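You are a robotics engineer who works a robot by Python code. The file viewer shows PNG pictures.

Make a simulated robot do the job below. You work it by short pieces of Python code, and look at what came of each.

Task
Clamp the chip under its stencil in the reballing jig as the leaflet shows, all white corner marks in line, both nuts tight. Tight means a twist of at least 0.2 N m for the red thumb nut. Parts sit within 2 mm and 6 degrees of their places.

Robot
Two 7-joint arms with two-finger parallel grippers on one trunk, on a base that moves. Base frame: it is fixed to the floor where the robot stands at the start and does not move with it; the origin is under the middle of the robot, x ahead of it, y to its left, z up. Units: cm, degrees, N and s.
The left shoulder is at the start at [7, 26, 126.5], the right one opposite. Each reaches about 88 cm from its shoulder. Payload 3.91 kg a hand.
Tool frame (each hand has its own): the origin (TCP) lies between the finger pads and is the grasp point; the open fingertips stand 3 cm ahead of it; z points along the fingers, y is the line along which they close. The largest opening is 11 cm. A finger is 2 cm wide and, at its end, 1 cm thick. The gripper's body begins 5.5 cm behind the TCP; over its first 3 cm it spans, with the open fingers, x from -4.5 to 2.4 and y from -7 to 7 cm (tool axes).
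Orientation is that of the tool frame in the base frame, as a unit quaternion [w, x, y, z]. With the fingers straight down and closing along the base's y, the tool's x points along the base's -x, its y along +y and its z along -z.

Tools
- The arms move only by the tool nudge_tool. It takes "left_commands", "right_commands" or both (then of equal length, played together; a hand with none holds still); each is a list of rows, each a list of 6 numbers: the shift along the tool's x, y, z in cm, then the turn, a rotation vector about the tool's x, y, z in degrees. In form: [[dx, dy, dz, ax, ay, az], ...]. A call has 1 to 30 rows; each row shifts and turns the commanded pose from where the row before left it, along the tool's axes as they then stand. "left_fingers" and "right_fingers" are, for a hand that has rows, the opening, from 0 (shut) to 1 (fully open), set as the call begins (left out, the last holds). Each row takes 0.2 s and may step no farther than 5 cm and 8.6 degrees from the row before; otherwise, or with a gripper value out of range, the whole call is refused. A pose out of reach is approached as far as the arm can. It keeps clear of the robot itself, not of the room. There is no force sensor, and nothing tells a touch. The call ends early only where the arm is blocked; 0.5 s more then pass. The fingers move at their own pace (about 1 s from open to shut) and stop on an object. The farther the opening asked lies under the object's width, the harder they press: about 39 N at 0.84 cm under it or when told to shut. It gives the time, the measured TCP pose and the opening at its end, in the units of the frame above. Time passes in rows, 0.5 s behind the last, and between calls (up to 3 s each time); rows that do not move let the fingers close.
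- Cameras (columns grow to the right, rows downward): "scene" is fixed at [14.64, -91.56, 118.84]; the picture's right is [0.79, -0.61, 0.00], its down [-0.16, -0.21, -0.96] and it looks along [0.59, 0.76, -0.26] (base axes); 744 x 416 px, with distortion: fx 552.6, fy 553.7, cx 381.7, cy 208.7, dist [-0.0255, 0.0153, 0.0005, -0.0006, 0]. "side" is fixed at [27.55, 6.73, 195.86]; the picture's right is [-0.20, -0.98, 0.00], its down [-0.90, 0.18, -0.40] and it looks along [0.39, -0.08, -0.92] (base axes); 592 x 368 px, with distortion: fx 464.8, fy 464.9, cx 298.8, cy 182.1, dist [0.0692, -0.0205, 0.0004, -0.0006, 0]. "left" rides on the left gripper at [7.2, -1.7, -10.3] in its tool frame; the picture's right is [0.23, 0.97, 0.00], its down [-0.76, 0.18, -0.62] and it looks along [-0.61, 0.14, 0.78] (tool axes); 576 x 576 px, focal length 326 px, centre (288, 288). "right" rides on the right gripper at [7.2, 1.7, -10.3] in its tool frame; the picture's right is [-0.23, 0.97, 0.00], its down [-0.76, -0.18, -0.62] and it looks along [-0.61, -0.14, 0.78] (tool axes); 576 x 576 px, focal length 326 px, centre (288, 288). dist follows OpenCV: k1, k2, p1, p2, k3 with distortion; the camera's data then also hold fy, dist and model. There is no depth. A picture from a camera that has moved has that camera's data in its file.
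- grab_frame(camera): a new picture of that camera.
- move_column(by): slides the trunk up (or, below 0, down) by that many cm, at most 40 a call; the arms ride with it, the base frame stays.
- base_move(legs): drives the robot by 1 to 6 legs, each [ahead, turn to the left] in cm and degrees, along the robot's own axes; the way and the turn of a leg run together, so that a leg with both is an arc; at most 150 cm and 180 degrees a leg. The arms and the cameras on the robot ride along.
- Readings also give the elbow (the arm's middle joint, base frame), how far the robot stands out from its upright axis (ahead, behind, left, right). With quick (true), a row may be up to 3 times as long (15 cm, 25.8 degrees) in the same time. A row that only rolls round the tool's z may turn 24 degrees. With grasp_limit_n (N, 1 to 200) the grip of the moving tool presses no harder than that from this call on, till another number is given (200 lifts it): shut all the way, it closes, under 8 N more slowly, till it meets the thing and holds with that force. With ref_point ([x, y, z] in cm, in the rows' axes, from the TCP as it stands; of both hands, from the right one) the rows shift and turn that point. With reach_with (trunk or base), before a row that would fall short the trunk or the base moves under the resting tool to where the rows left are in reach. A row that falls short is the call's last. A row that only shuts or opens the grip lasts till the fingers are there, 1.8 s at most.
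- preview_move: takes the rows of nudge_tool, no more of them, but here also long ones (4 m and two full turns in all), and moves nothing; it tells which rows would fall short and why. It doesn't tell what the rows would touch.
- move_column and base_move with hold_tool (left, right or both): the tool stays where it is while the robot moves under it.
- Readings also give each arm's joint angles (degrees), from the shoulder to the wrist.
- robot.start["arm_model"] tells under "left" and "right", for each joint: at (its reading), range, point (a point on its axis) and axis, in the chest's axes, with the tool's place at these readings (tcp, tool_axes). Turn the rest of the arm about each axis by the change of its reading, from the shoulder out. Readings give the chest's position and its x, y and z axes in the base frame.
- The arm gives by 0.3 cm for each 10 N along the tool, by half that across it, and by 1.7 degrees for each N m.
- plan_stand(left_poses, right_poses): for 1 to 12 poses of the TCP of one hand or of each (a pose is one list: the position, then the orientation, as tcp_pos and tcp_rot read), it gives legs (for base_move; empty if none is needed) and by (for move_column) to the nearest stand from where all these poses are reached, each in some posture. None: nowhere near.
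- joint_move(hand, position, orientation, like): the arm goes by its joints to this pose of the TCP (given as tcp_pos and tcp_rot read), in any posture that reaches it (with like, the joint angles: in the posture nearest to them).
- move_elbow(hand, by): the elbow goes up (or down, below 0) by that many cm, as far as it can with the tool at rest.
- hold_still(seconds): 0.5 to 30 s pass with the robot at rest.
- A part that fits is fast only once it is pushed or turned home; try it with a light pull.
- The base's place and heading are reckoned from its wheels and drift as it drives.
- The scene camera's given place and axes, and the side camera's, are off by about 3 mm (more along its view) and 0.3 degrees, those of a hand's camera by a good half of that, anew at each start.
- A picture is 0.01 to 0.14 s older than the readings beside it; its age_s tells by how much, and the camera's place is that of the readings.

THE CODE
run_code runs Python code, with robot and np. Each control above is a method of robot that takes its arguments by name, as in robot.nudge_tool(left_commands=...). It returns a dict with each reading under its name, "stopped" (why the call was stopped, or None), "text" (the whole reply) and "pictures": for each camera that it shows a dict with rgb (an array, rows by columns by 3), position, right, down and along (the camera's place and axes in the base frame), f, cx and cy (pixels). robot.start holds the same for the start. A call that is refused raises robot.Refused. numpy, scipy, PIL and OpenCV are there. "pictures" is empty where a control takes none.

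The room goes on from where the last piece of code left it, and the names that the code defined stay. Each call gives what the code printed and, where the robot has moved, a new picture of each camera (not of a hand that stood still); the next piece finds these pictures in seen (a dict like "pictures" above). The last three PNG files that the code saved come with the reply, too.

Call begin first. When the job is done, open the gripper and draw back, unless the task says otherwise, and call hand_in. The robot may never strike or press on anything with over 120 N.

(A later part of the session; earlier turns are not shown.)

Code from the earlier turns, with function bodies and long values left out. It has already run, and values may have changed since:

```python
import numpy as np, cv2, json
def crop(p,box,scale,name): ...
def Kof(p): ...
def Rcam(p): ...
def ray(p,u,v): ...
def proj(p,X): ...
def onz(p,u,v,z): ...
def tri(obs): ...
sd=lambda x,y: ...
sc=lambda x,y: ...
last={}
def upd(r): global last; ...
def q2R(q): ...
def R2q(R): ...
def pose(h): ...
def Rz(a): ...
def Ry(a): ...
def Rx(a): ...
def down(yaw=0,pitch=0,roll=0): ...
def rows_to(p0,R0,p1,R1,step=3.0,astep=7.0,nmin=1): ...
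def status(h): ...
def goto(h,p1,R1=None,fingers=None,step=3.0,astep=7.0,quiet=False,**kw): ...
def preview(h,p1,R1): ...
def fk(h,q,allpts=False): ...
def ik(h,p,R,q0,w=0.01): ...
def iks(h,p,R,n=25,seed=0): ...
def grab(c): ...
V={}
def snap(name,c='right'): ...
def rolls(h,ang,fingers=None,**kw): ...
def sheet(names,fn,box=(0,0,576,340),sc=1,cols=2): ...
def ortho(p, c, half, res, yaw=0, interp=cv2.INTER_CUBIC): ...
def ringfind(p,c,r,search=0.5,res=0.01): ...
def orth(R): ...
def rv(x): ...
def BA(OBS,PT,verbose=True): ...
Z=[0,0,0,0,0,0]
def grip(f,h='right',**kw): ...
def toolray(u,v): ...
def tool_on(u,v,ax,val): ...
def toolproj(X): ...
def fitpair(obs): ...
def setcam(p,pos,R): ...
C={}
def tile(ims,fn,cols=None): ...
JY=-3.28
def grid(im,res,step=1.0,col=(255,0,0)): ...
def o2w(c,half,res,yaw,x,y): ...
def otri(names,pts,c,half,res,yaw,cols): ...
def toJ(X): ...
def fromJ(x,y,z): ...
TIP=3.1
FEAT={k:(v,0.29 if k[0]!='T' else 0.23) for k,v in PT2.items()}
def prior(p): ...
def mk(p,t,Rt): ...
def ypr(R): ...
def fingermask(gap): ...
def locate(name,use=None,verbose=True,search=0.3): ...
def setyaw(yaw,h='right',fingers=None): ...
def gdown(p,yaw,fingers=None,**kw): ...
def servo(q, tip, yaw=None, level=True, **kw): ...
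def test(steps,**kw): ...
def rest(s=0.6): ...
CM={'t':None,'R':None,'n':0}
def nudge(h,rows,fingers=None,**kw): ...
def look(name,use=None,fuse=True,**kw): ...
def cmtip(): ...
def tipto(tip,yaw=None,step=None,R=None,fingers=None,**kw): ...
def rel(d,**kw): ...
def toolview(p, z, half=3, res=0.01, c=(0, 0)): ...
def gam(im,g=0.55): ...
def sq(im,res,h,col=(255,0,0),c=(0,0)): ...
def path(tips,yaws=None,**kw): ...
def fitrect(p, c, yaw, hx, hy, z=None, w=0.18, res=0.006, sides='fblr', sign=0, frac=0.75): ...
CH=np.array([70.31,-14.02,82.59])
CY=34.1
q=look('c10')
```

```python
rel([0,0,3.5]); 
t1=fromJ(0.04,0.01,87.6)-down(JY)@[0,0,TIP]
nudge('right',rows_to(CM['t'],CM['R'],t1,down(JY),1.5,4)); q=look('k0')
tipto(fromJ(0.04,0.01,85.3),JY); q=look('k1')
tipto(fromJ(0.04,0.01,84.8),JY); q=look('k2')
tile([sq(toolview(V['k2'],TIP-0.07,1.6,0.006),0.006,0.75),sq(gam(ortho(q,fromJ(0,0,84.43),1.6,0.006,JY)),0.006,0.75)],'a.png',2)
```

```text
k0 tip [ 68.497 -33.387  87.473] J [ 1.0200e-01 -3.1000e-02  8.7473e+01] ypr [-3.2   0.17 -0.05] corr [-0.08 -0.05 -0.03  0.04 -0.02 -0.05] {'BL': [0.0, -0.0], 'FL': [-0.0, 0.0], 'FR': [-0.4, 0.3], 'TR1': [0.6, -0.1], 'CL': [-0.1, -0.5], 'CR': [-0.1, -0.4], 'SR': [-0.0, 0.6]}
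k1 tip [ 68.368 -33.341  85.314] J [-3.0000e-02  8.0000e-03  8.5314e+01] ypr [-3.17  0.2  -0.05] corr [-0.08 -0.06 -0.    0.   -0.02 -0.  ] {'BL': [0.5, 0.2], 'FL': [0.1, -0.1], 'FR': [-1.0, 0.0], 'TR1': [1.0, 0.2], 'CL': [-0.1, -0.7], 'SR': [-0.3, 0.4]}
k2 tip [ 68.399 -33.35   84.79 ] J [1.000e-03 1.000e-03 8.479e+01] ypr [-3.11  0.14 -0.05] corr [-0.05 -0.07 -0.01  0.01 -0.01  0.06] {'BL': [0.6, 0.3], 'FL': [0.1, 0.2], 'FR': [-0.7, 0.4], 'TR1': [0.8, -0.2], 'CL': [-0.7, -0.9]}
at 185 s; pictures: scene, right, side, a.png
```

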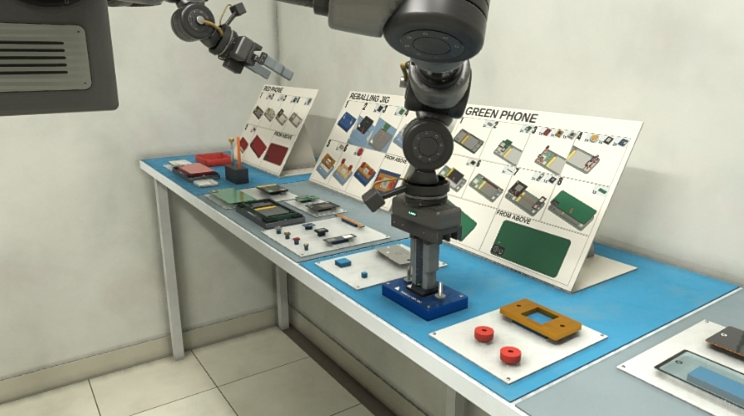

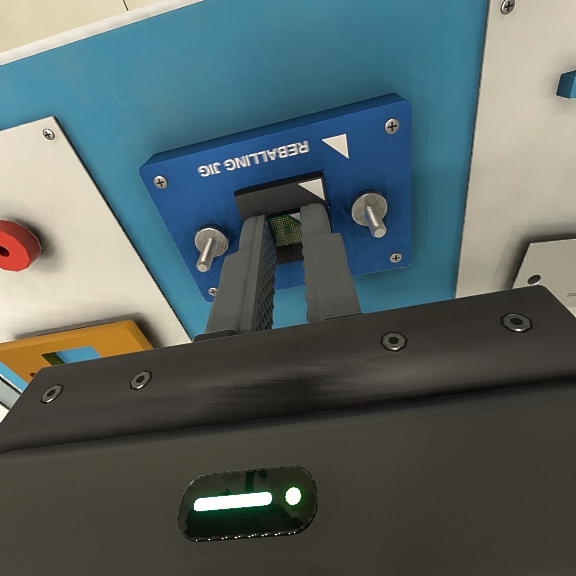

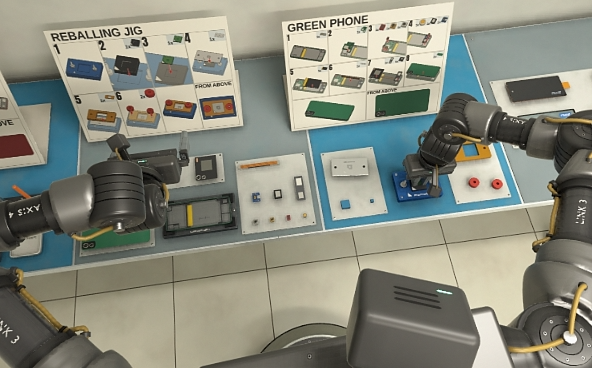

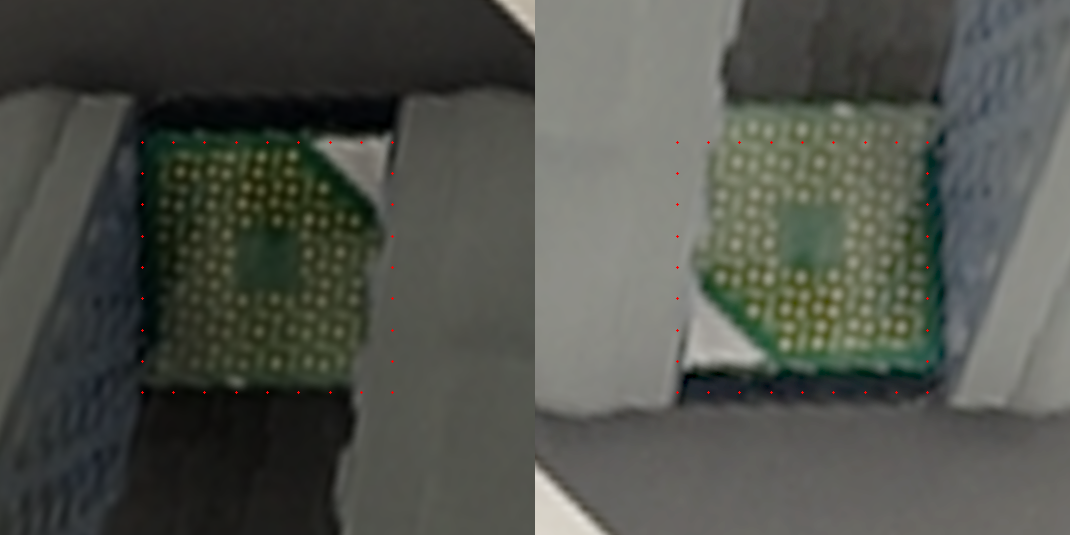

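```python
TG=np.array([0.04,0.01])
def trim(tg,z,yaw,name,tol=0.018,n=5,use=None):
    for i in range(n):
        tipto(fromJ(tg[0],tg[1],z),yaw,step=0.3); q=look(name,use)
        if np.abs(toJ(q['tip'])[:2]-tg).max()<tol: break
    return q
q=trim(TG,84.6,JY,'k3')
rel([0,0,-0.17],step=0.1); q=look('k4',fuse=False)
tile([sq(gam(ortho(C[n],fromJ(0,0,z),1.6,0.006,JY)),0.006,0.75) for n,z in(('k3',84.43),('k4',84.55))],'a.png',2)
```

```text
k3 tip [ 68.433 -33.368  84.639] J [ 3.6000e-02 -1.6000e-02  8.4639e+01] ypr [-3.37 -0.09  0.09] corr [ 0.08 -0.02 -0.07  0.04 -0.05 -0.01] {'BL': [0.1, 0.4], 'FL': [0.1, 0.7], 'FR': [-0.6, 0.1], 'TR1': [1.3, -0.1], 'CL': [-0.2, -1.2]}
k3 tip [ 68.44  -33.362  84.627] J [ 4.3000e-02 -9.0000e-03  8.4627e+01] ypr [-3.36 -0.1   0.09] corr [ 0.07 -0.02 -0.06  0.05 -0.04  0.  ] {'BL': [0.1, 0.1], 'FL': [0.3, 0.1], 'FR': [-0.4, 0.1], 'TR1': [1.2, -0.1], 'CL': [-0.6, -0.3]}
k3 tip [ 68.448 -33.365  84.62 ] J [ 5.100e-02 -1.100e-02  8.462e+01] ypr [-3.36 -0.08  0.1 ] corr [ 0.07 -0.02 -0.07  0.05 -0.06  0.  ] {'BL': [0.1, 0.5], 'FL': [0.1, -0.0], 'FR': [-0.2, 0.1], 'TR1': [1.1, -0.1], 'CL': [-0.6, -0.4]}
k3 tip [ 68.52  -33.285  84.59 ] J [1.180e-01 7.200e-02 8.459e+01] ypr [-3.37 -0.11  0.13] corr [-0.02  0.01 -0.06  0.04 -0.01  0.04] {'BL': [0.4, 0.0], 'FL': [0.4, 0.4], 'FR': [-0.9, 0.2], 'TR1': [1.0, 0.4], 'CL': [-0.5, -0.5], 'CR': [0.2, -0.5]}
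k3 tip [ 68.471 -33.367  84.576] J [ 7.4000e-02 -1.3000e-02  8.4576e+01] ypr [-3.37 -0.08  0.11] corr [-0.05 -0.03 -0.05  0.05 -0.03 -0.02] {'BL': [0.1, 0.4], 'FL': [0.3, -0.0], 'FR': [-0.5, -0.0], 'TR1': [1.0, -0.2], 'CL': [-0.6, -0.4]}
k4 tip [ 68.489 -33.355  84.48 ] J [9.100e-02 1.000e-03 8.448e+01] ypr [-3.37 -0.02  0.05] corr [-0.01 -0.07 -0.07  0.04 -0.03 -0.01] {'BL': [0.2, 0.2], 'FL': [0.2, 0.4], 'FR': [-0.6, -0.1], 'TR1': [1.1, -0.1], 'CL': [-0.6, -0.7]}
   meas-cmd [ 0.037 -0.002  0.06 ] [ 0.01 -0.01 -0.06]
at 191 s; pictures: scene, right, side, a.png
```

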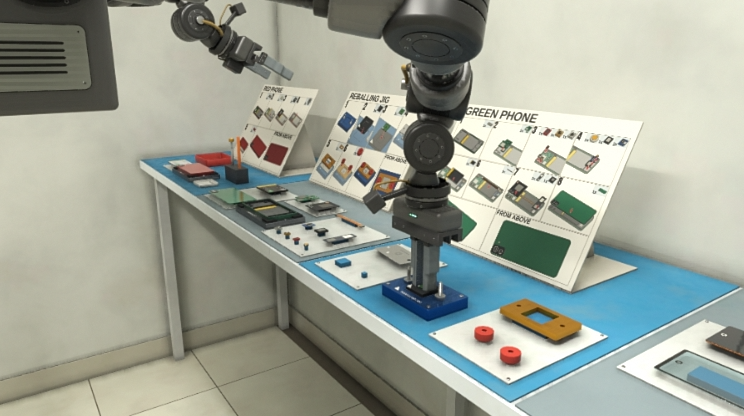

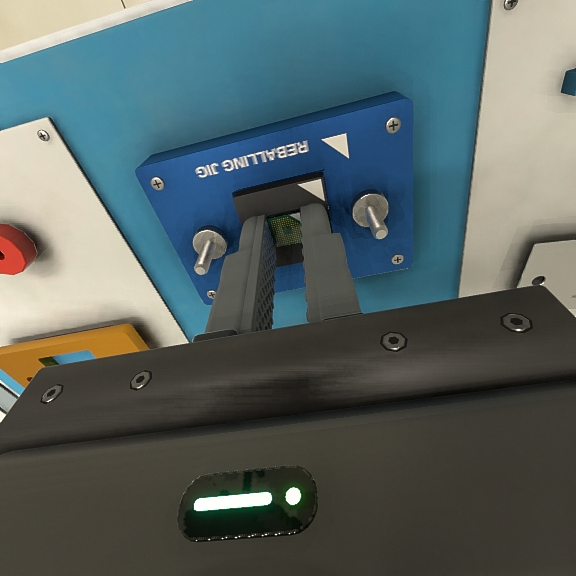

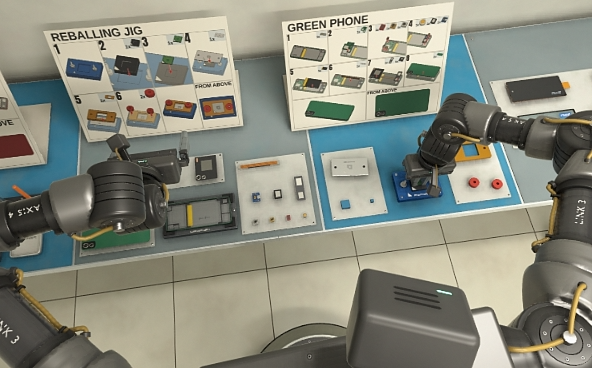

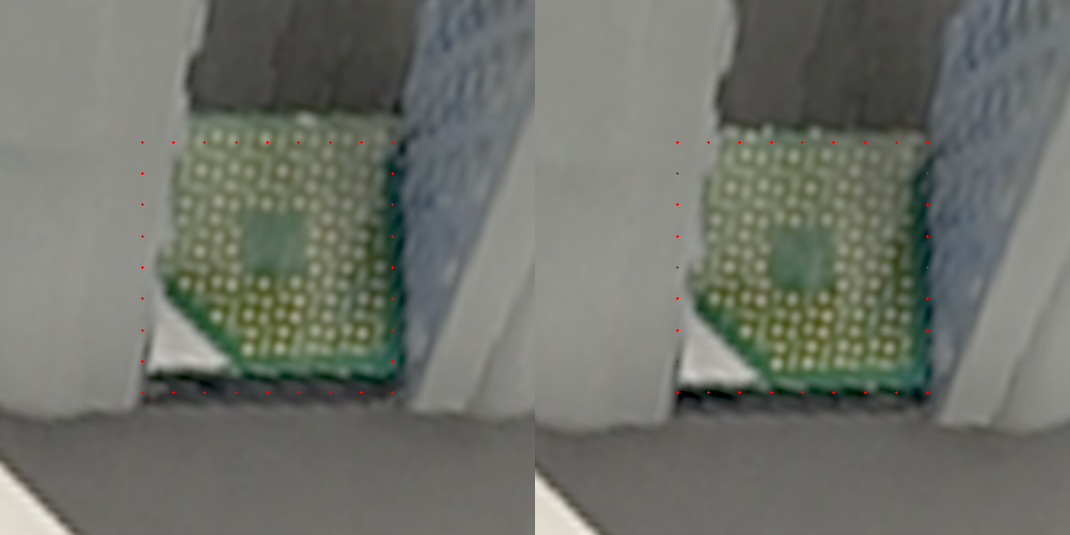

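```python
rel([0,0,0.03])
for i in range(6):
    e=TG-toJ(q['tip'])[:2]
    if np.abs(e).max()<0.013: break
    rel(Rz(JY)@[e[0]*0.8,e[1]*0.8,0]); q=look('k5',fuse=False)
tile([sq(gam(ortho(C[n],fromJ(0,0,z),1.6,0.006,JY)),0.006,0.75) for n,z in(('k4',84.55),('k5',84.55))],'a.png',2)
```

```text
k5 tip [ 68.486 -33.357  84.487] J [ 8.8000e-02 -1.0000e-03  8.4487e+01] ypr [-3.37 -0.03  0.05] corr [-0.01 -0.08 -0.07  0.04 -0.03 -0.  ] {'BL': [0.2, 0.2], 'FL': [0.3, 0.4], 'FR': [-0.8, 0.0], 'TR1': [1.3, -0.1], 'CL': [-0.5, -0.7]}
   meas-cmd [ 0.075 -0.014  0.037] [ 0.01 -0.   -0.05]
k5 tip [ 68.411 -33.294  84.485] J [1.0000e-02 5.8000e-02 8.4485e+01] ypr [-3.39 -0.05  0.  ] corr [-0.03 -0.05  0.02  0.03 -0.03  0.02] {'BL': [0.2, 0.4], 'FL': [0.3, -0.0], 'FR': [-0.8, 0.1], 'TR1': [1.0, -0.0], 'CL': [-0.5, -0.5]}
   meas-cmd [0.038 0.038 0.035] [-0.04  0.02 -0.07]
k5 tip [ 68.364 -33.378  84.49 ] J [-3.200e-02 -2.900e-02  8.449e+01] ypr [-3.38 -0.02  0.08] corr [-0.06  0.05 -0.03  0.05 -0.02  0.  ] {'BL': [0.0, 0.3], 'FL': [0.7, -0.2], 'FR': [-0.4, 0.3], 'TR1': [0.9, -0.2], 'CL': [-0.7, -0.5]}
   meas-cmd [-0.031 -0.007  0.039] [ 0.04 -0.01 -0.07]
k5 tip [ 68.437 -33.301  84.483] J [3.6000e-02 5.2000e-02 8.4483e+01] ypr [-3.4   0.    0.08] corr [-0.11  0.04 -0.04  0.04 -0.01  0.04] {'BL': [0.7, 0.2], 'FL': [0.1, -0.0], 'FR': [-0.3, 0.1], 'TR1': [0.7, -0.2], 'CL': [-0.6, -0.5]}
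   meas-cmd [-0.017  0.042  0.033] [ 0.03 -0.03 -0.08]
k5 tip [ 68.474 -33.419  84.479] J [ 7.9000e-02 -6.4000e-02  8.4479e+01] ypr [-3.44 -0.03 -0.02] corr [-0.08 -0.11 -0.03  0.02 -0.01 -0.05] {'BL': [-0.1, 0.3], 'FL': [0.4, 0.3], 'FR': [-0.7, 0.0], 'TR1': [0.9, -0.3], 'CL': [-0.4, -0.7]}
   meas-cmd [ 0.018 -0.043  0.028] [-0.06  0.01 -0.12]
k5 tip [ 68.403 -33.296  84.481] J [2.0000e-03 5.5000e-02 8.4481e+01] ypr [-3.37 -0.1   0.04] corr [-0.05  0.   -0.02  0.05 -0.04  0.01] {'BL': [0.4, 0.4], 'FL': [-0.0, 0.1], 'FR': [-0.6, -0.0], 'TR1': [1.0, -0.2], 'CL': [-0.2, -0.5]}
   meas-cmd [-0.024  0.02   0.031] [ 0.    0.07 -0.05]
at 198 s; pictures: scene, side, a.png
```

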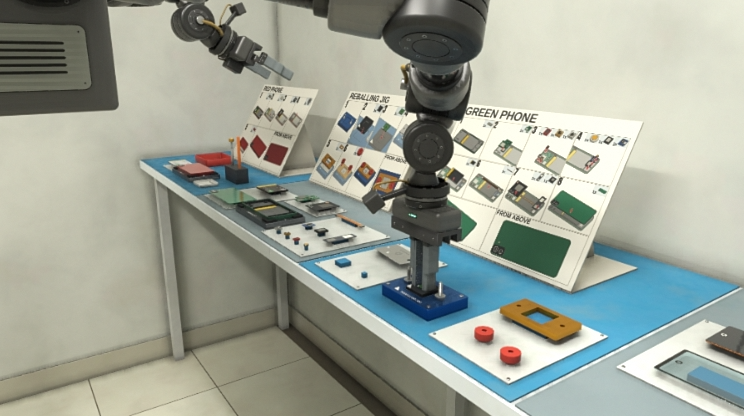

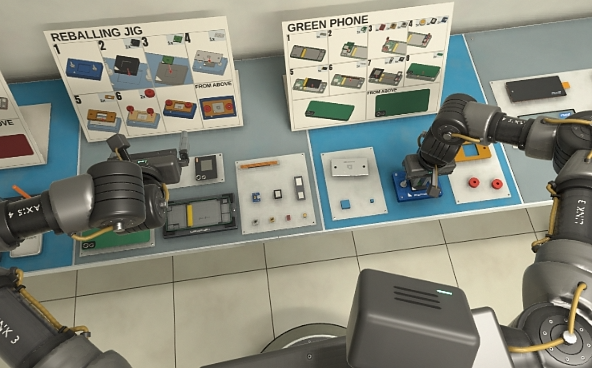

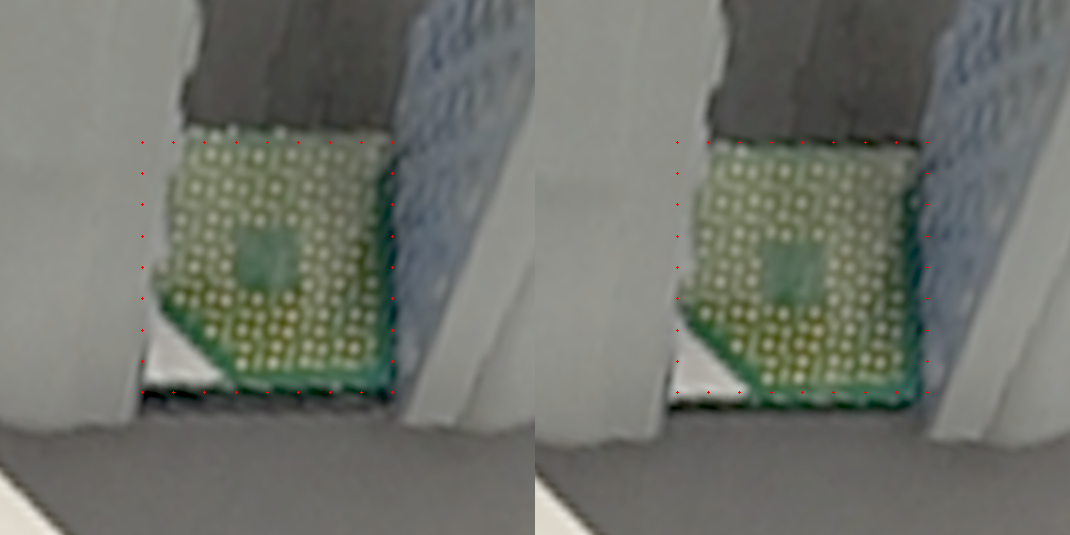

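```python
for i in range(14):
    e=TG-toJ(q['tip'])[:2]; print(e.round(3),q['tip'][2].round(3))
    if np.abs(e).max()<0.02: break
    rel(Rz(JY)@[e[0]*0.35,e[1]*0.35,0]); rest(0.6); snap('k5'); q=locate('k5',verbose=False)
tile([sq(gam(ortho(C[n],fromJ(0,0,z),1.6,0.006,JY)),0.006,0.75) for n,z in(('k5',84.55),)],'a.png')
```

```text
[ 0.038 -0.045] 84.481
[ 0.038 -0.043] 84.48
[ 0.038 -0.043] 84.48
[-0.052  0.024] 84.491
[-0.054  0.019] 84.488
[ 0.011 -0.043] 84.484
[0.058 0.042] 84.485
[0.059 0.04 ] 84.484
[-0.006 -0.049] 84.489
[0.021 0.033] 84.486
[0.014 0.029] 84.489
[0.011 0.027] 84.488
[0.016 0.029] 84.483
[0.017 0.028] 84.489
at 211 s; pictures: scene, side, a.png
```

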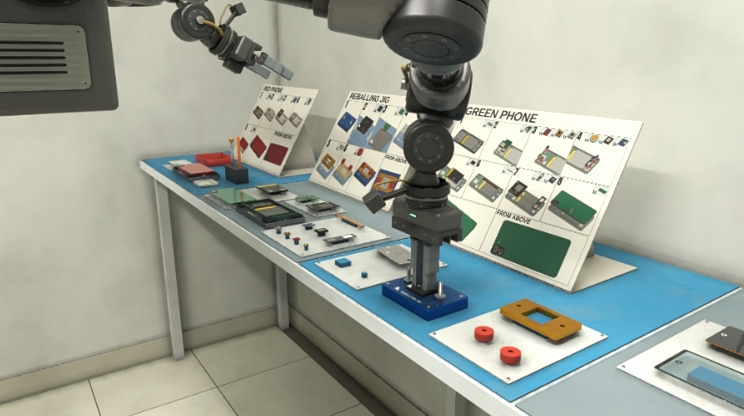

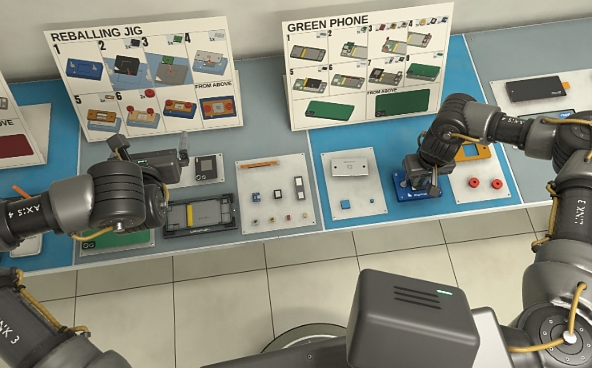

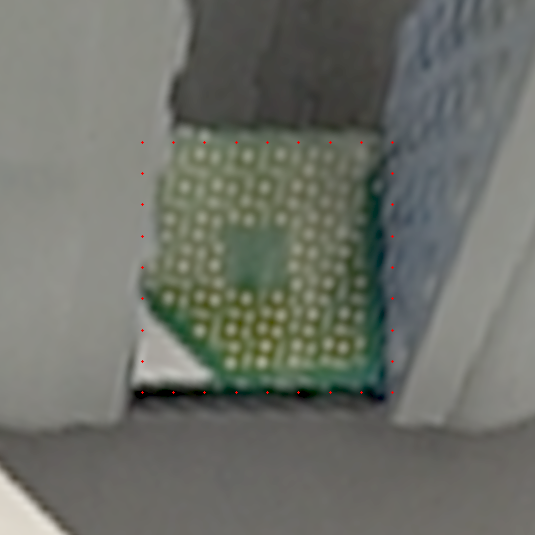

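```python
def sample(tg,z,name,tol=0.017,n=30,use=None,measure=None):
    bias=[]; 
    for i in range(n):
        b=np.mean(bias,0)*len(bias)/(len(bias)+1) if bias else np.zeros(2)
        p=fromJ(tg[0]-b[0],tg[1]-b[1],z)
        path([p+[0,0,0.12],p]); rest(0.6); snap(name); q=locate(name,use,verbose=False)
        m=toJ(q['tip'])[:2] if measure is None else measure(q)
        bias.append(m-toJ(cmtip())[:2]); e=m-tg; print(e.round(3),q['tip'][2].round(3),end=' | ')
        if np.abs(e).max()<tol: break
    print(); return q
q=sample(TG,84.44,'k6')
q=look('k7',fuse=False)
tile([sq(gam(ortho(C[n],fromJ(0,0,z),1.6,0.006,JY)),0.006,0.75) for n,z in(('k7',84.55),)],'a.png')
```

```text
[ 0.016 -0.027] 84.507 | [-0.022  0.   ] 84.5 | [-0.013  0.006] 84.517 | 
k7 tip [ 68.434 -33.335  84.507] J [3.5000e-02 1.7000e-02 8.4507e+01] ypr [-3.37 -0.08  0.11] corr [-0.09 -0.02 -0.08  0.03 -0.03  0.02] {'BL': [-0.0, 0.4], 'FL': [0.0, -0.0], 'FR': [-0.4, -0.0], 'TR1': [0.9, -0.0], 'CL': [-0.1, -0.6]}
   meas-cmd [-0.005 -0.006  0.067] [ 0.07  0.04 -0.05]
at 216 s; pictures: scene, side, a.png
```

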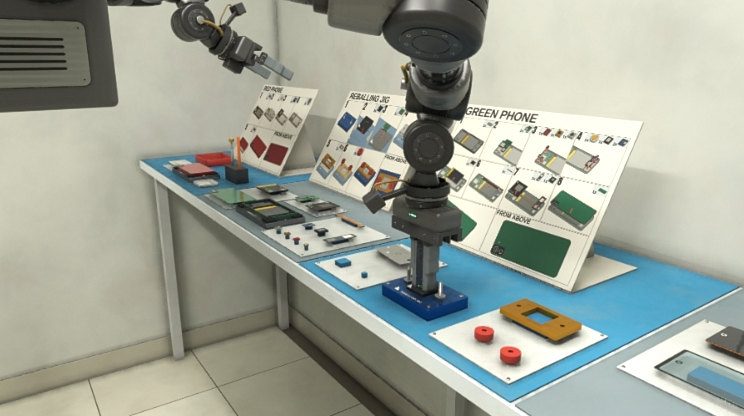

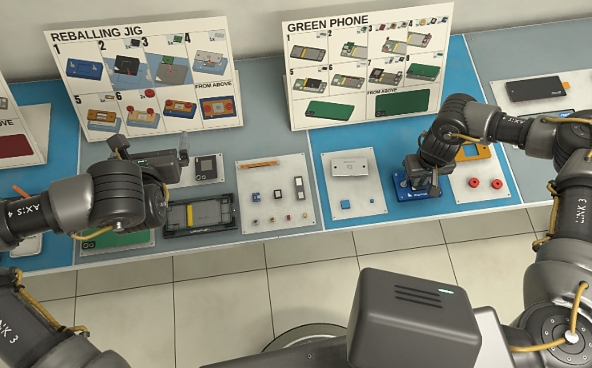

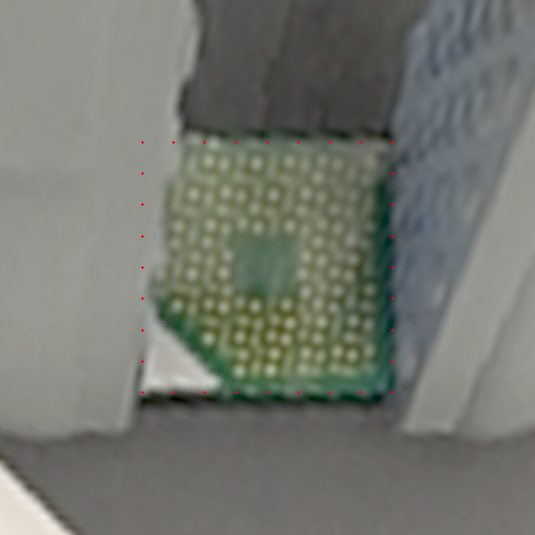

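```python
print(grip(0.2)); q=look('k8',fuse=False)
tile([sq(gam(ortho(C[n],fromJ(0,0,z),1.6,0.006,JY)),0.006,0.75) for n,z in(('k7',84.43),('k8',84.43))],'a.png')
```

```text
2.19
k8 tip [ 68.448 -33.329  84.499] J [4.9000e-02 2.4000e-02 8.4499e+01] ypr [-3.37 -0.09  0.12] corr [-0.1  -0.02 -0.07  0.03 -0.01  0.02] {'BL': [-0.1, -0.1], 'FL': [0.1, -0.1], 'FR': [-0.7, -0.1], 'TR1': [1.2, 0.1]}
   meas-cmd [0.009 0.    0.059] [ 0.08  0.06 -0.05]
at 217 s; pictures: scene, right, side, a.png
```

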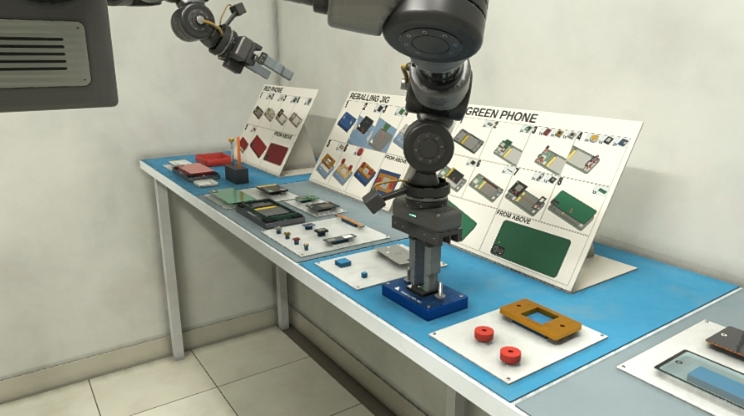

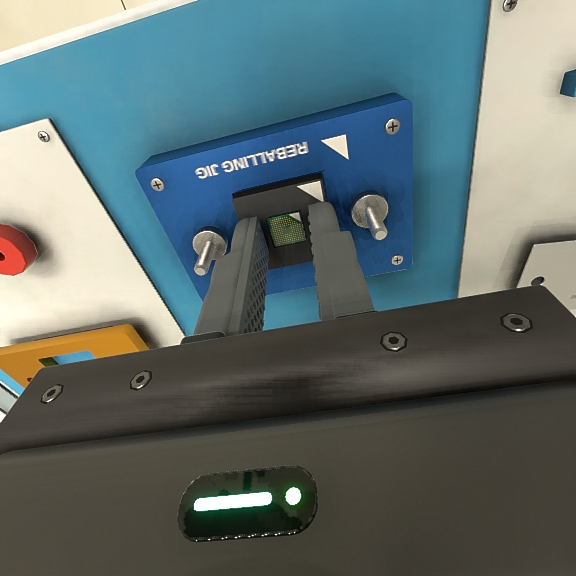

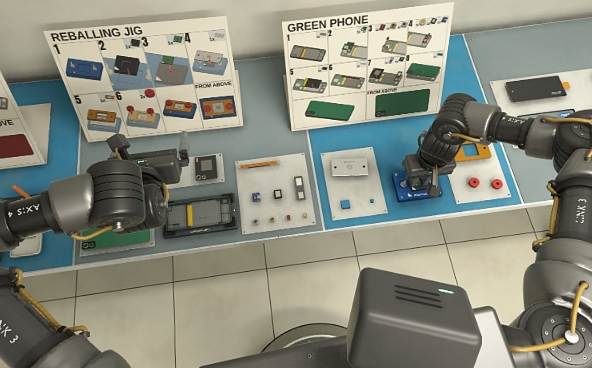

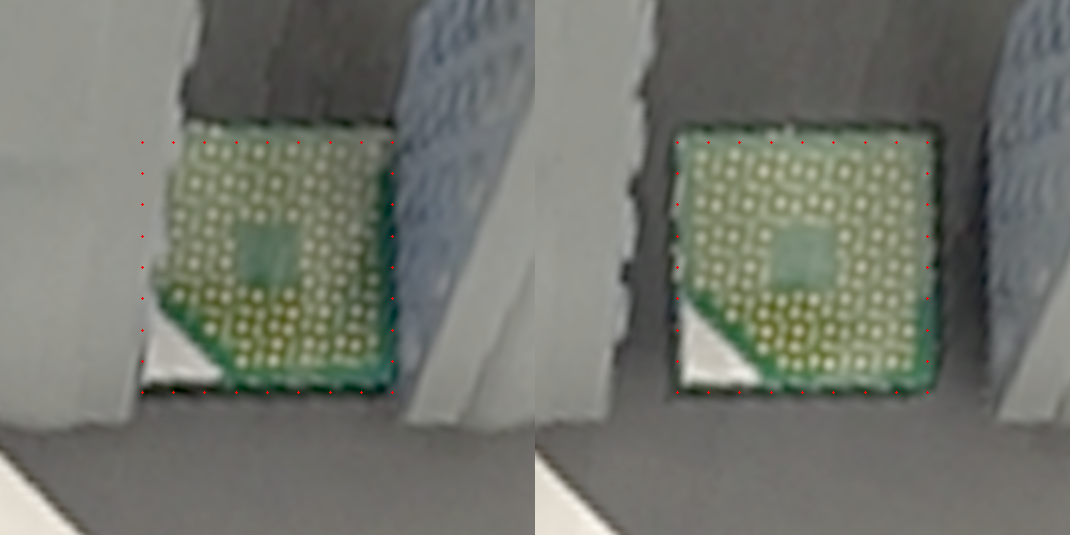

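```python
def four(pref,z=87.3,off=0.0,order=(0,90,180,270),c=(0,0)):
    for a in order:
        d=Rz(a)@[off,0,0]; tipto(fromJ(c[0]+d[0],c[1]+d[1],z),a+JY); look(pref+str(a),verbose=False)
    return [pref+str(a) for a in (0,90,180,270)]
rel([0,0,2.9]); grip(0.62)
NQ=four('m',87.2,-1.5)
tile([sq(gam(ortho(C[n],fromJ(0,0,84.43),1.3,0.0045,JY),0.7),0.0045,0.75) for n in NQ],'a.png',2)
```

```text
at 230 s; pictures: scene, right, side, a.png
```

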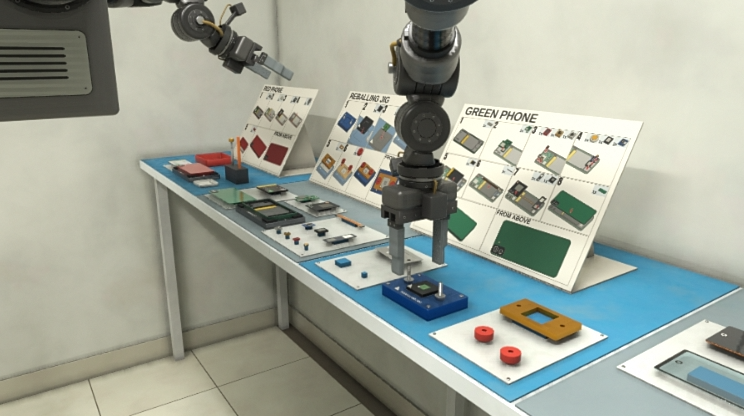

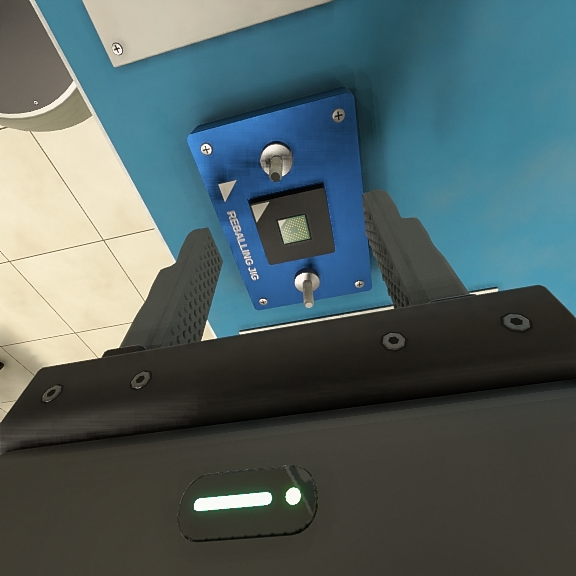

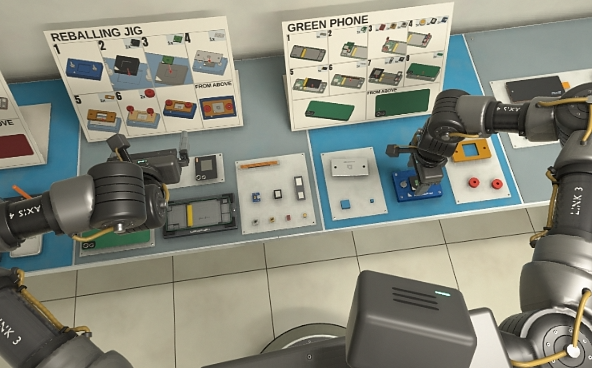

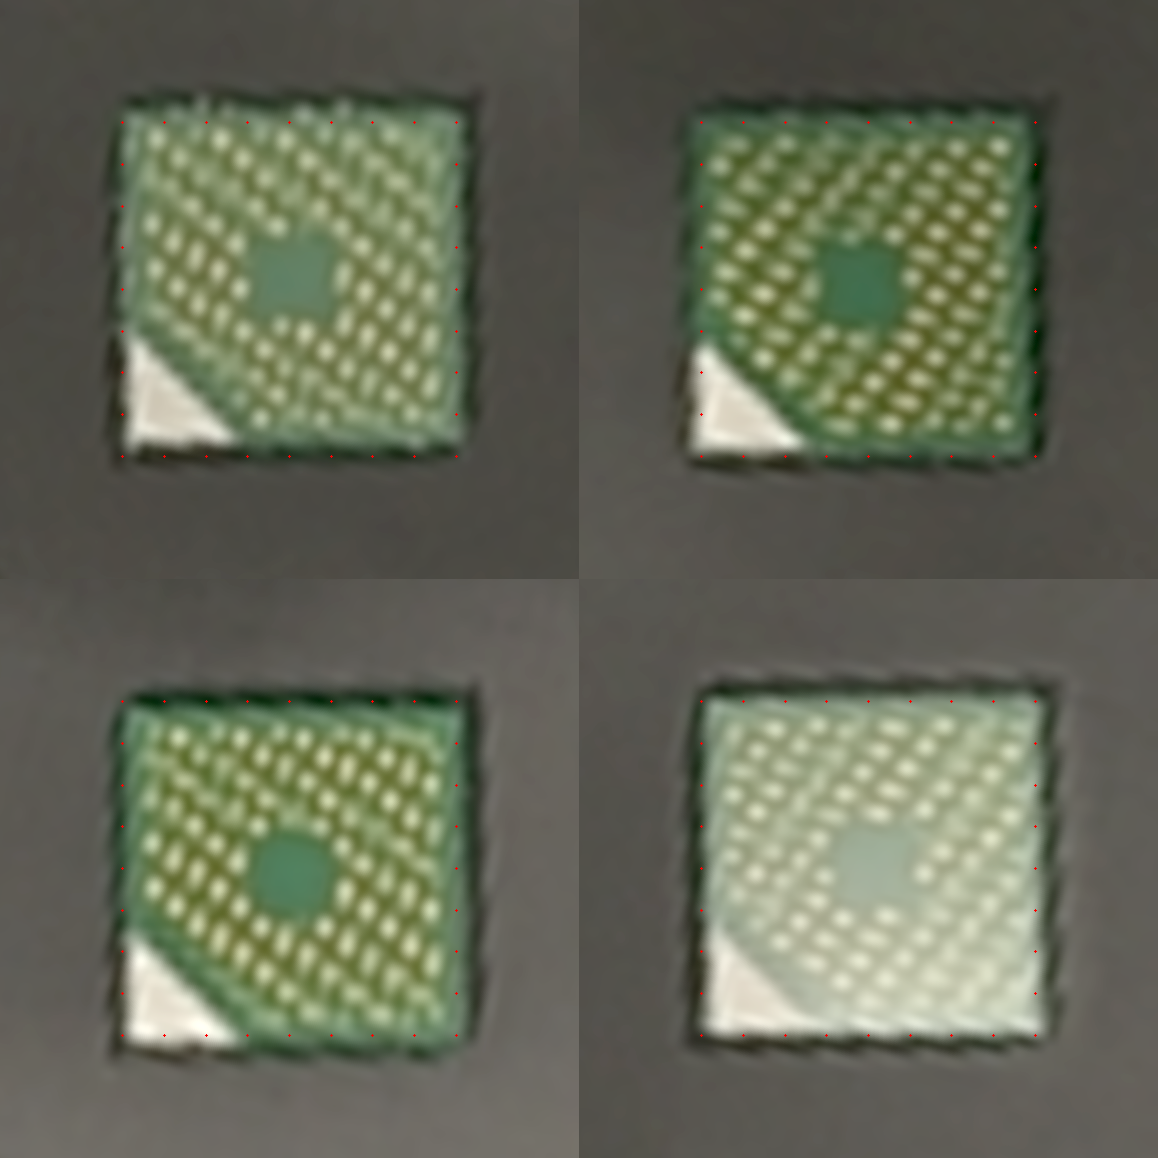

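```python
def blob(p,c,half,fn,res=0.005):
    im=ortho(p,c,half,res,JY).astype(float); m=fn(im); n=(im.shape[0]-1)/2
    yy,xx=np.mgrid[:im.shape[0],:im.shape[1]]
    return o2w(c,half,res,JY,(m*xx).sum()/m.sum(),(m*yy).sum()/m.sum())
def white(im):
    g=im.min(2); lo,hi=np.percentile(g,25),np.percentile(g,97); m=(g>(lo+hi)/2).astype(np.uint8)
    n,l,st,_=cv2.connectedComponentsWithStats(m); return (l==1+np.argmax(st[1:,4])).astype(float)
def trib(names,c,half,fn):
    ob=[(C[n],*proj(C[n],blob(C[n],c,half,fn))[0]) for n in names]; X,e=tri(ob); return toJ(X).round(3),np.round(e,1).tolist()
print('insert mark',trib(NQ,fromJ(-1.5,1.5,84.43),0.55,white))
print('insert mark before',trib(['q0','p9','q180','q270'],fromJ(-1.5,1.5,84.43),0.55,white))
print('chip mark',trib(NQ[:3],fromJ(-0.55,0.55,84.5),0.32,white))
print('jig mark',trib([n for n in NQ if n!='m90'],fromJ(-2.85,2.7,84.03),0.7,white))
B=(fromJ(0,0,84.43),1.3,0.0045,JY,2)
for n,pts in [('centre',[(292,276),(860,284),(291,876),(876,866)]),('FL',[(127,445),(694,449),(128,1043),(708,1034)]),('BR',[(462,110),(1029,117),(461,712),(1043,698)]),('FR',[(459,444),(1028,453),(462,1046),(1040,1036)]),('BL',[(126,109),(696,114),(128,706),(708,696)])]:
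    X,e=otri(NQ,pts,*B); print(n,toJ(X).round(3))
tile([gam(ortho(C[n],fromJ(-0.8,0.8,84.45),1.4,0.005,JY),0.7) for n in NQ],'a.png',2)
```

```text
insert mark (array([-1.555,  1.547, 84.473]), [[0.1, -0.0], [0.1, -0.1], [-0.2, -0.1], [-0.0, 0.3]])
insert mark before (array([-1.58 ,  1.574, 84.466]), [[0.0, 0.0], [-0.0, -0.1], [-0.2, 0.1], [-0.0, 0.1]])
chip mark (array([-0.562,  0.55 , 84.521]), [[-0.2, 0.1], [0.0, -0.0], [-0.2, 0.0]])
jig mark (array([-2.977,  2.867, 83.975]), [[0.1, -0.2], [-0.2, -0.2], [0.0, 0.4]])
centre [ 1.3000e-02 -6.0000e-03  8.4507e+01]
FL [-0.736  0.734 84.499]
BR [ 0.758 -0.764 84.507]
FR [-0.745 -0.758 84.502]
BL [ 0.772  0.734 84.491]
at 230 s; pictures: a.png
```

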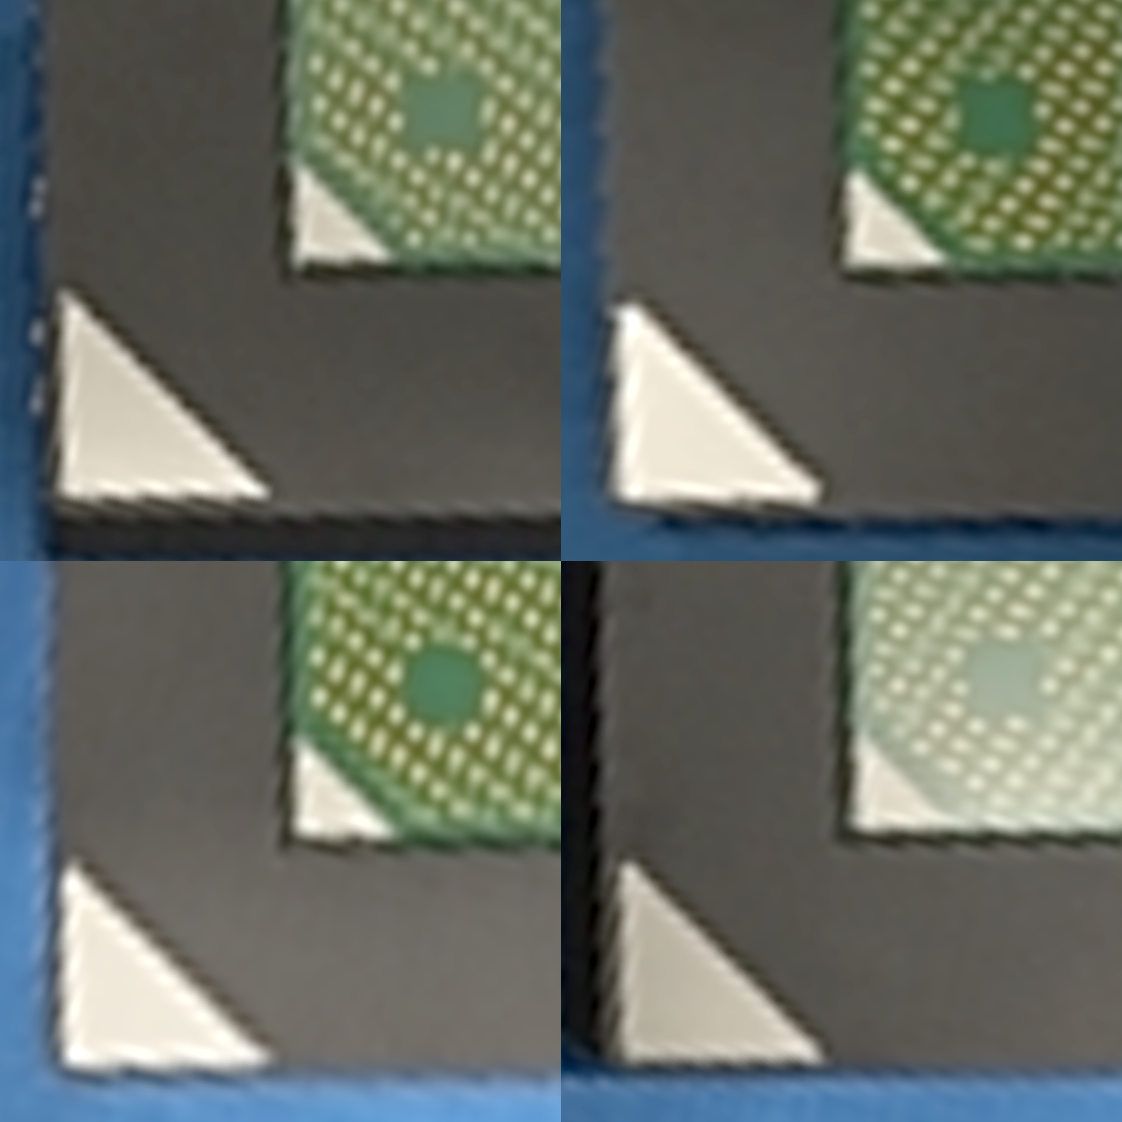

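```python
ST=np.array([76.75,-17.23,83.44]); SY=-9.66
rel([0,0,0.6]); setyaw(90+SY,fingers=0.58); tipto([ST[0],ST[1],87.8],90+SY); q=look('s0')
tile([grid(ortho(q,ST,(4,6),0.012,SY),0.012)],'a.png')
```

```text
s0 tip [ 76.774 -17.075  87.814] J [ 7.431 16.729 87.814] ypr [ 8.08e+01 -3.00e-02 -2.00e-01] corr [ 0.01  0.01 -0.05  0.04  0.04 -0.06] {'TL2': [1.2, 0.1], 'TL3': [0.2, 0.5], 'SL': [-0.7, -0.2], 'SR': [-0.1, -0.1]}
at 235 s; pictures: scene, right, side, a.png
```

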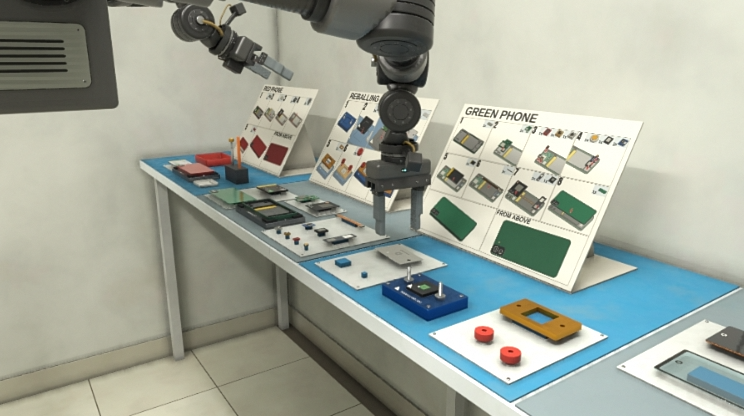

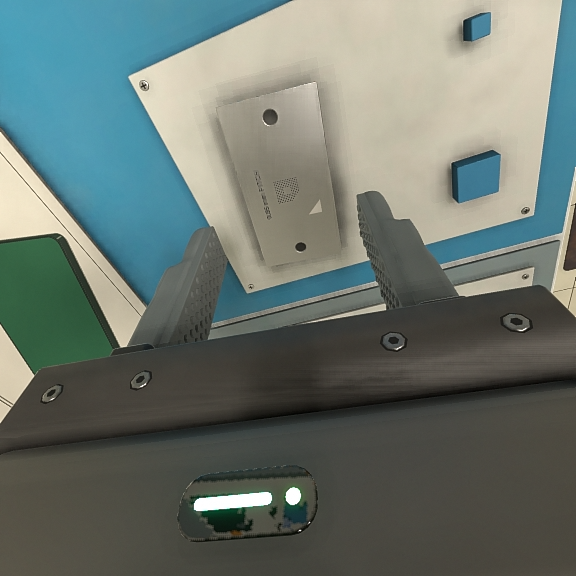

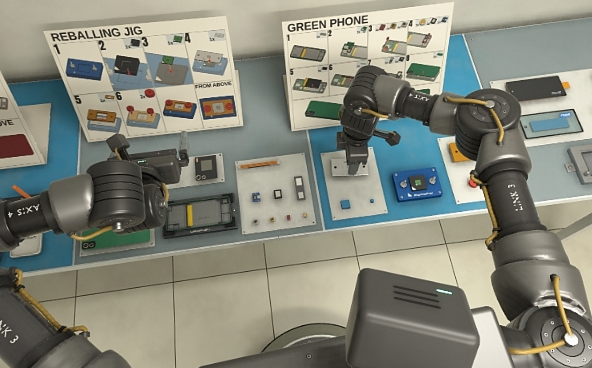

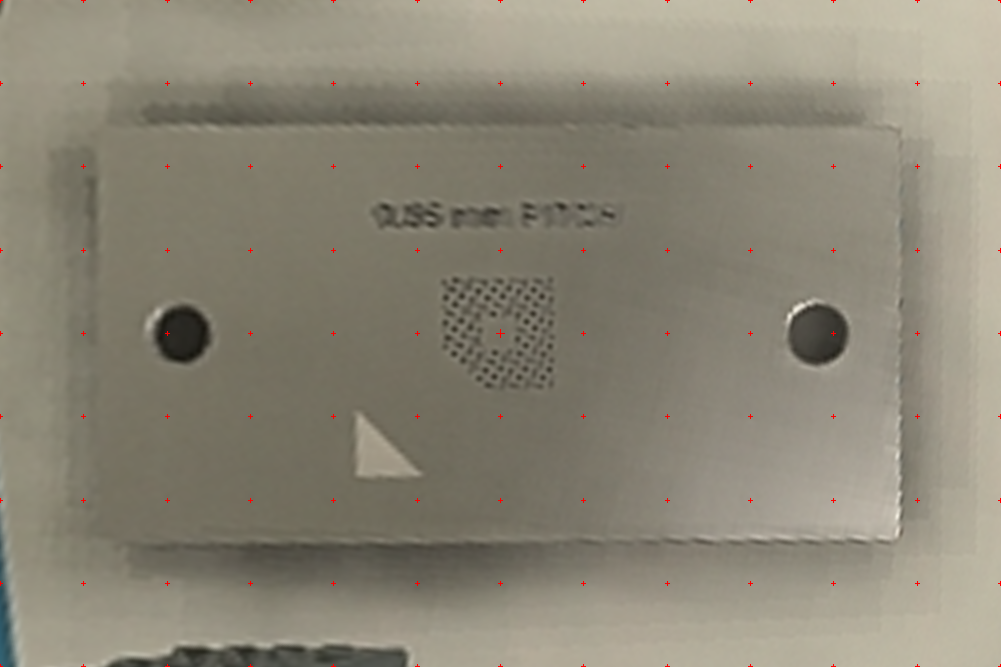

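```python
tipto([ST[0],ST[1],84.0],90+SY); q=look('s1')
tipto([ST[0],ST[1],83.09],90+SY); q=look('s2')
tile([grid(ortho(q,ST,(4,6),0.012,SY),0.012)],'a.png')
```

```text
s1 tip [ 76.751 -17.249  83.955] J [ 7.419 16.553 83.955] ypr [ 8.026e+01 -6.000e-02 -1.900e-01] corr [-0.03 -0.02 -0.08  0.04  0.01  0.04] {'TL2': [1.1, 0.5], 'TL3': [0.1, -0.4], 'SL': [-0.4, 0.3], 'SR': [-0.2, -0.5]}
s2 tip [ 76.73  -17.319  83.085] J [ 7.401 16.482 83.085] ypr [ 8.025e+01 -7.000e-02 -1.600e-01] corr [-0.09  0.02  0.01  0.07  0.02  0.  ] {'TL2': [0.7, 0.3], 'SL': [0.0, 0.8], 'SR': [-0.2, -0.7]}
at 238 s; pictures: scene, right, side, a.png
```

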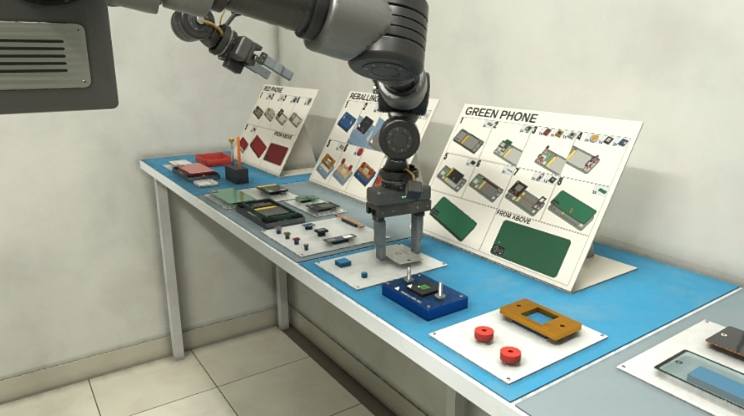

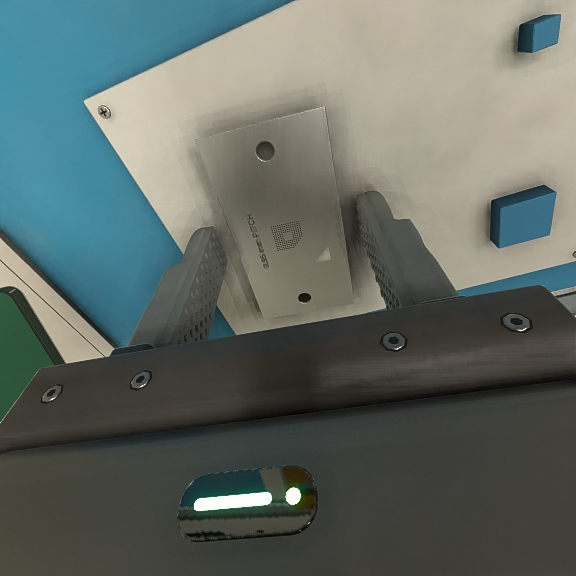

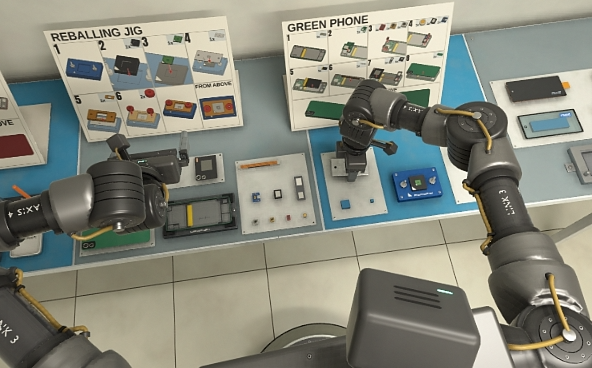

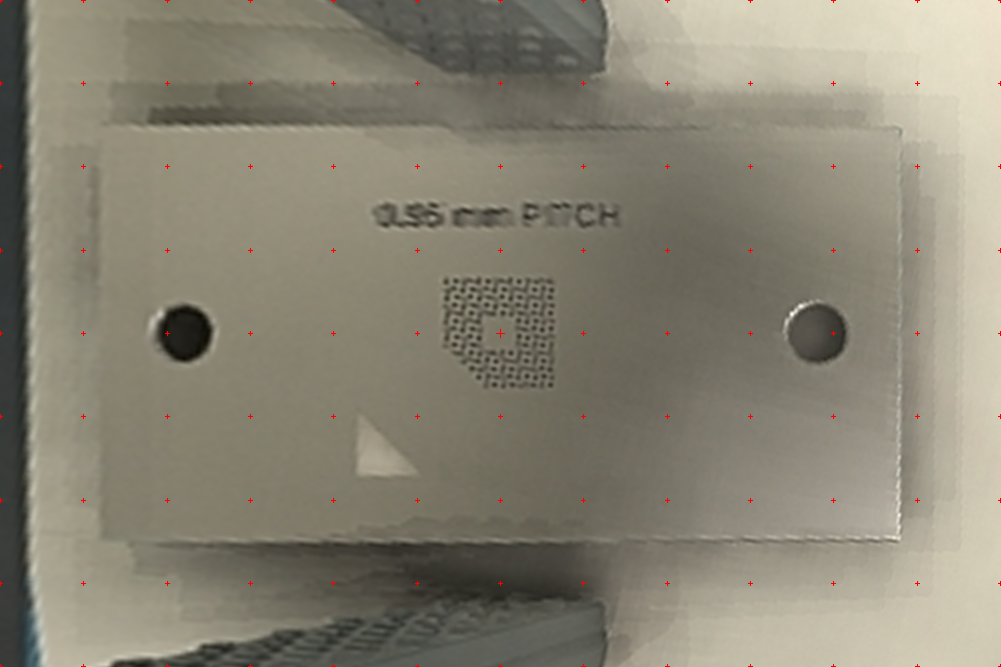

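```python
print(grip(0.5)); print(grip(0,grasp_limit_n=10)); q=look('s3',fuse=False); print(last['right_finger_gap'])
for k in('SL','SR'): del FEAT[k]
rel([0,0,0.5],step=0.25); rel([0,0,1.5]); q=look('s4')
def toolcam(p): return mk(p,np.zeros(3),np.diag([1.,-1,-1]))
def toolring(p,x,y,z,r,search=0.25):
    c,_=ringfind(toolcam(p),[x,-y,-z],r,search); return np.array([c[0],-c[1],z])
for n in('s3','s4'):
    a,b=toolring(V[n],3.8,0,TIP-0.35,0.36),toolring(V[n],-3.8,0,TIP-0.35,0.36); print(n,a,b,np.linalg.norm(a-b))
tile([grid(toolview(V[n],TIP-0.35,(5.5,3.2),0.012),0.012) for n in('s3','s4')],'a.png')
```

```text
5.58
4.95
s3 tip [ 76.754 -17.232  83.121] J [ 7.42  16.57  83.121] ypr [ 8.02e+01 -8.00e-02 -2.10e-01] corr [-0.02  0.03 -0.08  0.08  0.03  0.02] {'TL2': [2.0, 0.4], 'SL': [-0.0, 0.5], 'SR': [-0.6, -0.6]}
   meas-cmd [0.014 0.042 0.033] [-0.06 -0.12 -0.09]
4.95
s4 tip [ 76.688 -17.311  85.087] J [ 7.359 16.487 85.087] ypr [80.28 -0.15 -0.18] corr [0.01 0.05 0.01 0.01 0.   0.02] {'TL2': [0.0, 0.2], 'TL3': [0.1, 0.0]}
s3 [3.81 0.01 2.75] [-3.79  0.02  2.75] 7.600006578944521
s4 [3.83 0.01 2.75] [-3.8   0.02  2.75] 7.630006553077133
at 243 s; pictures: scene, right, side, a.png
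```

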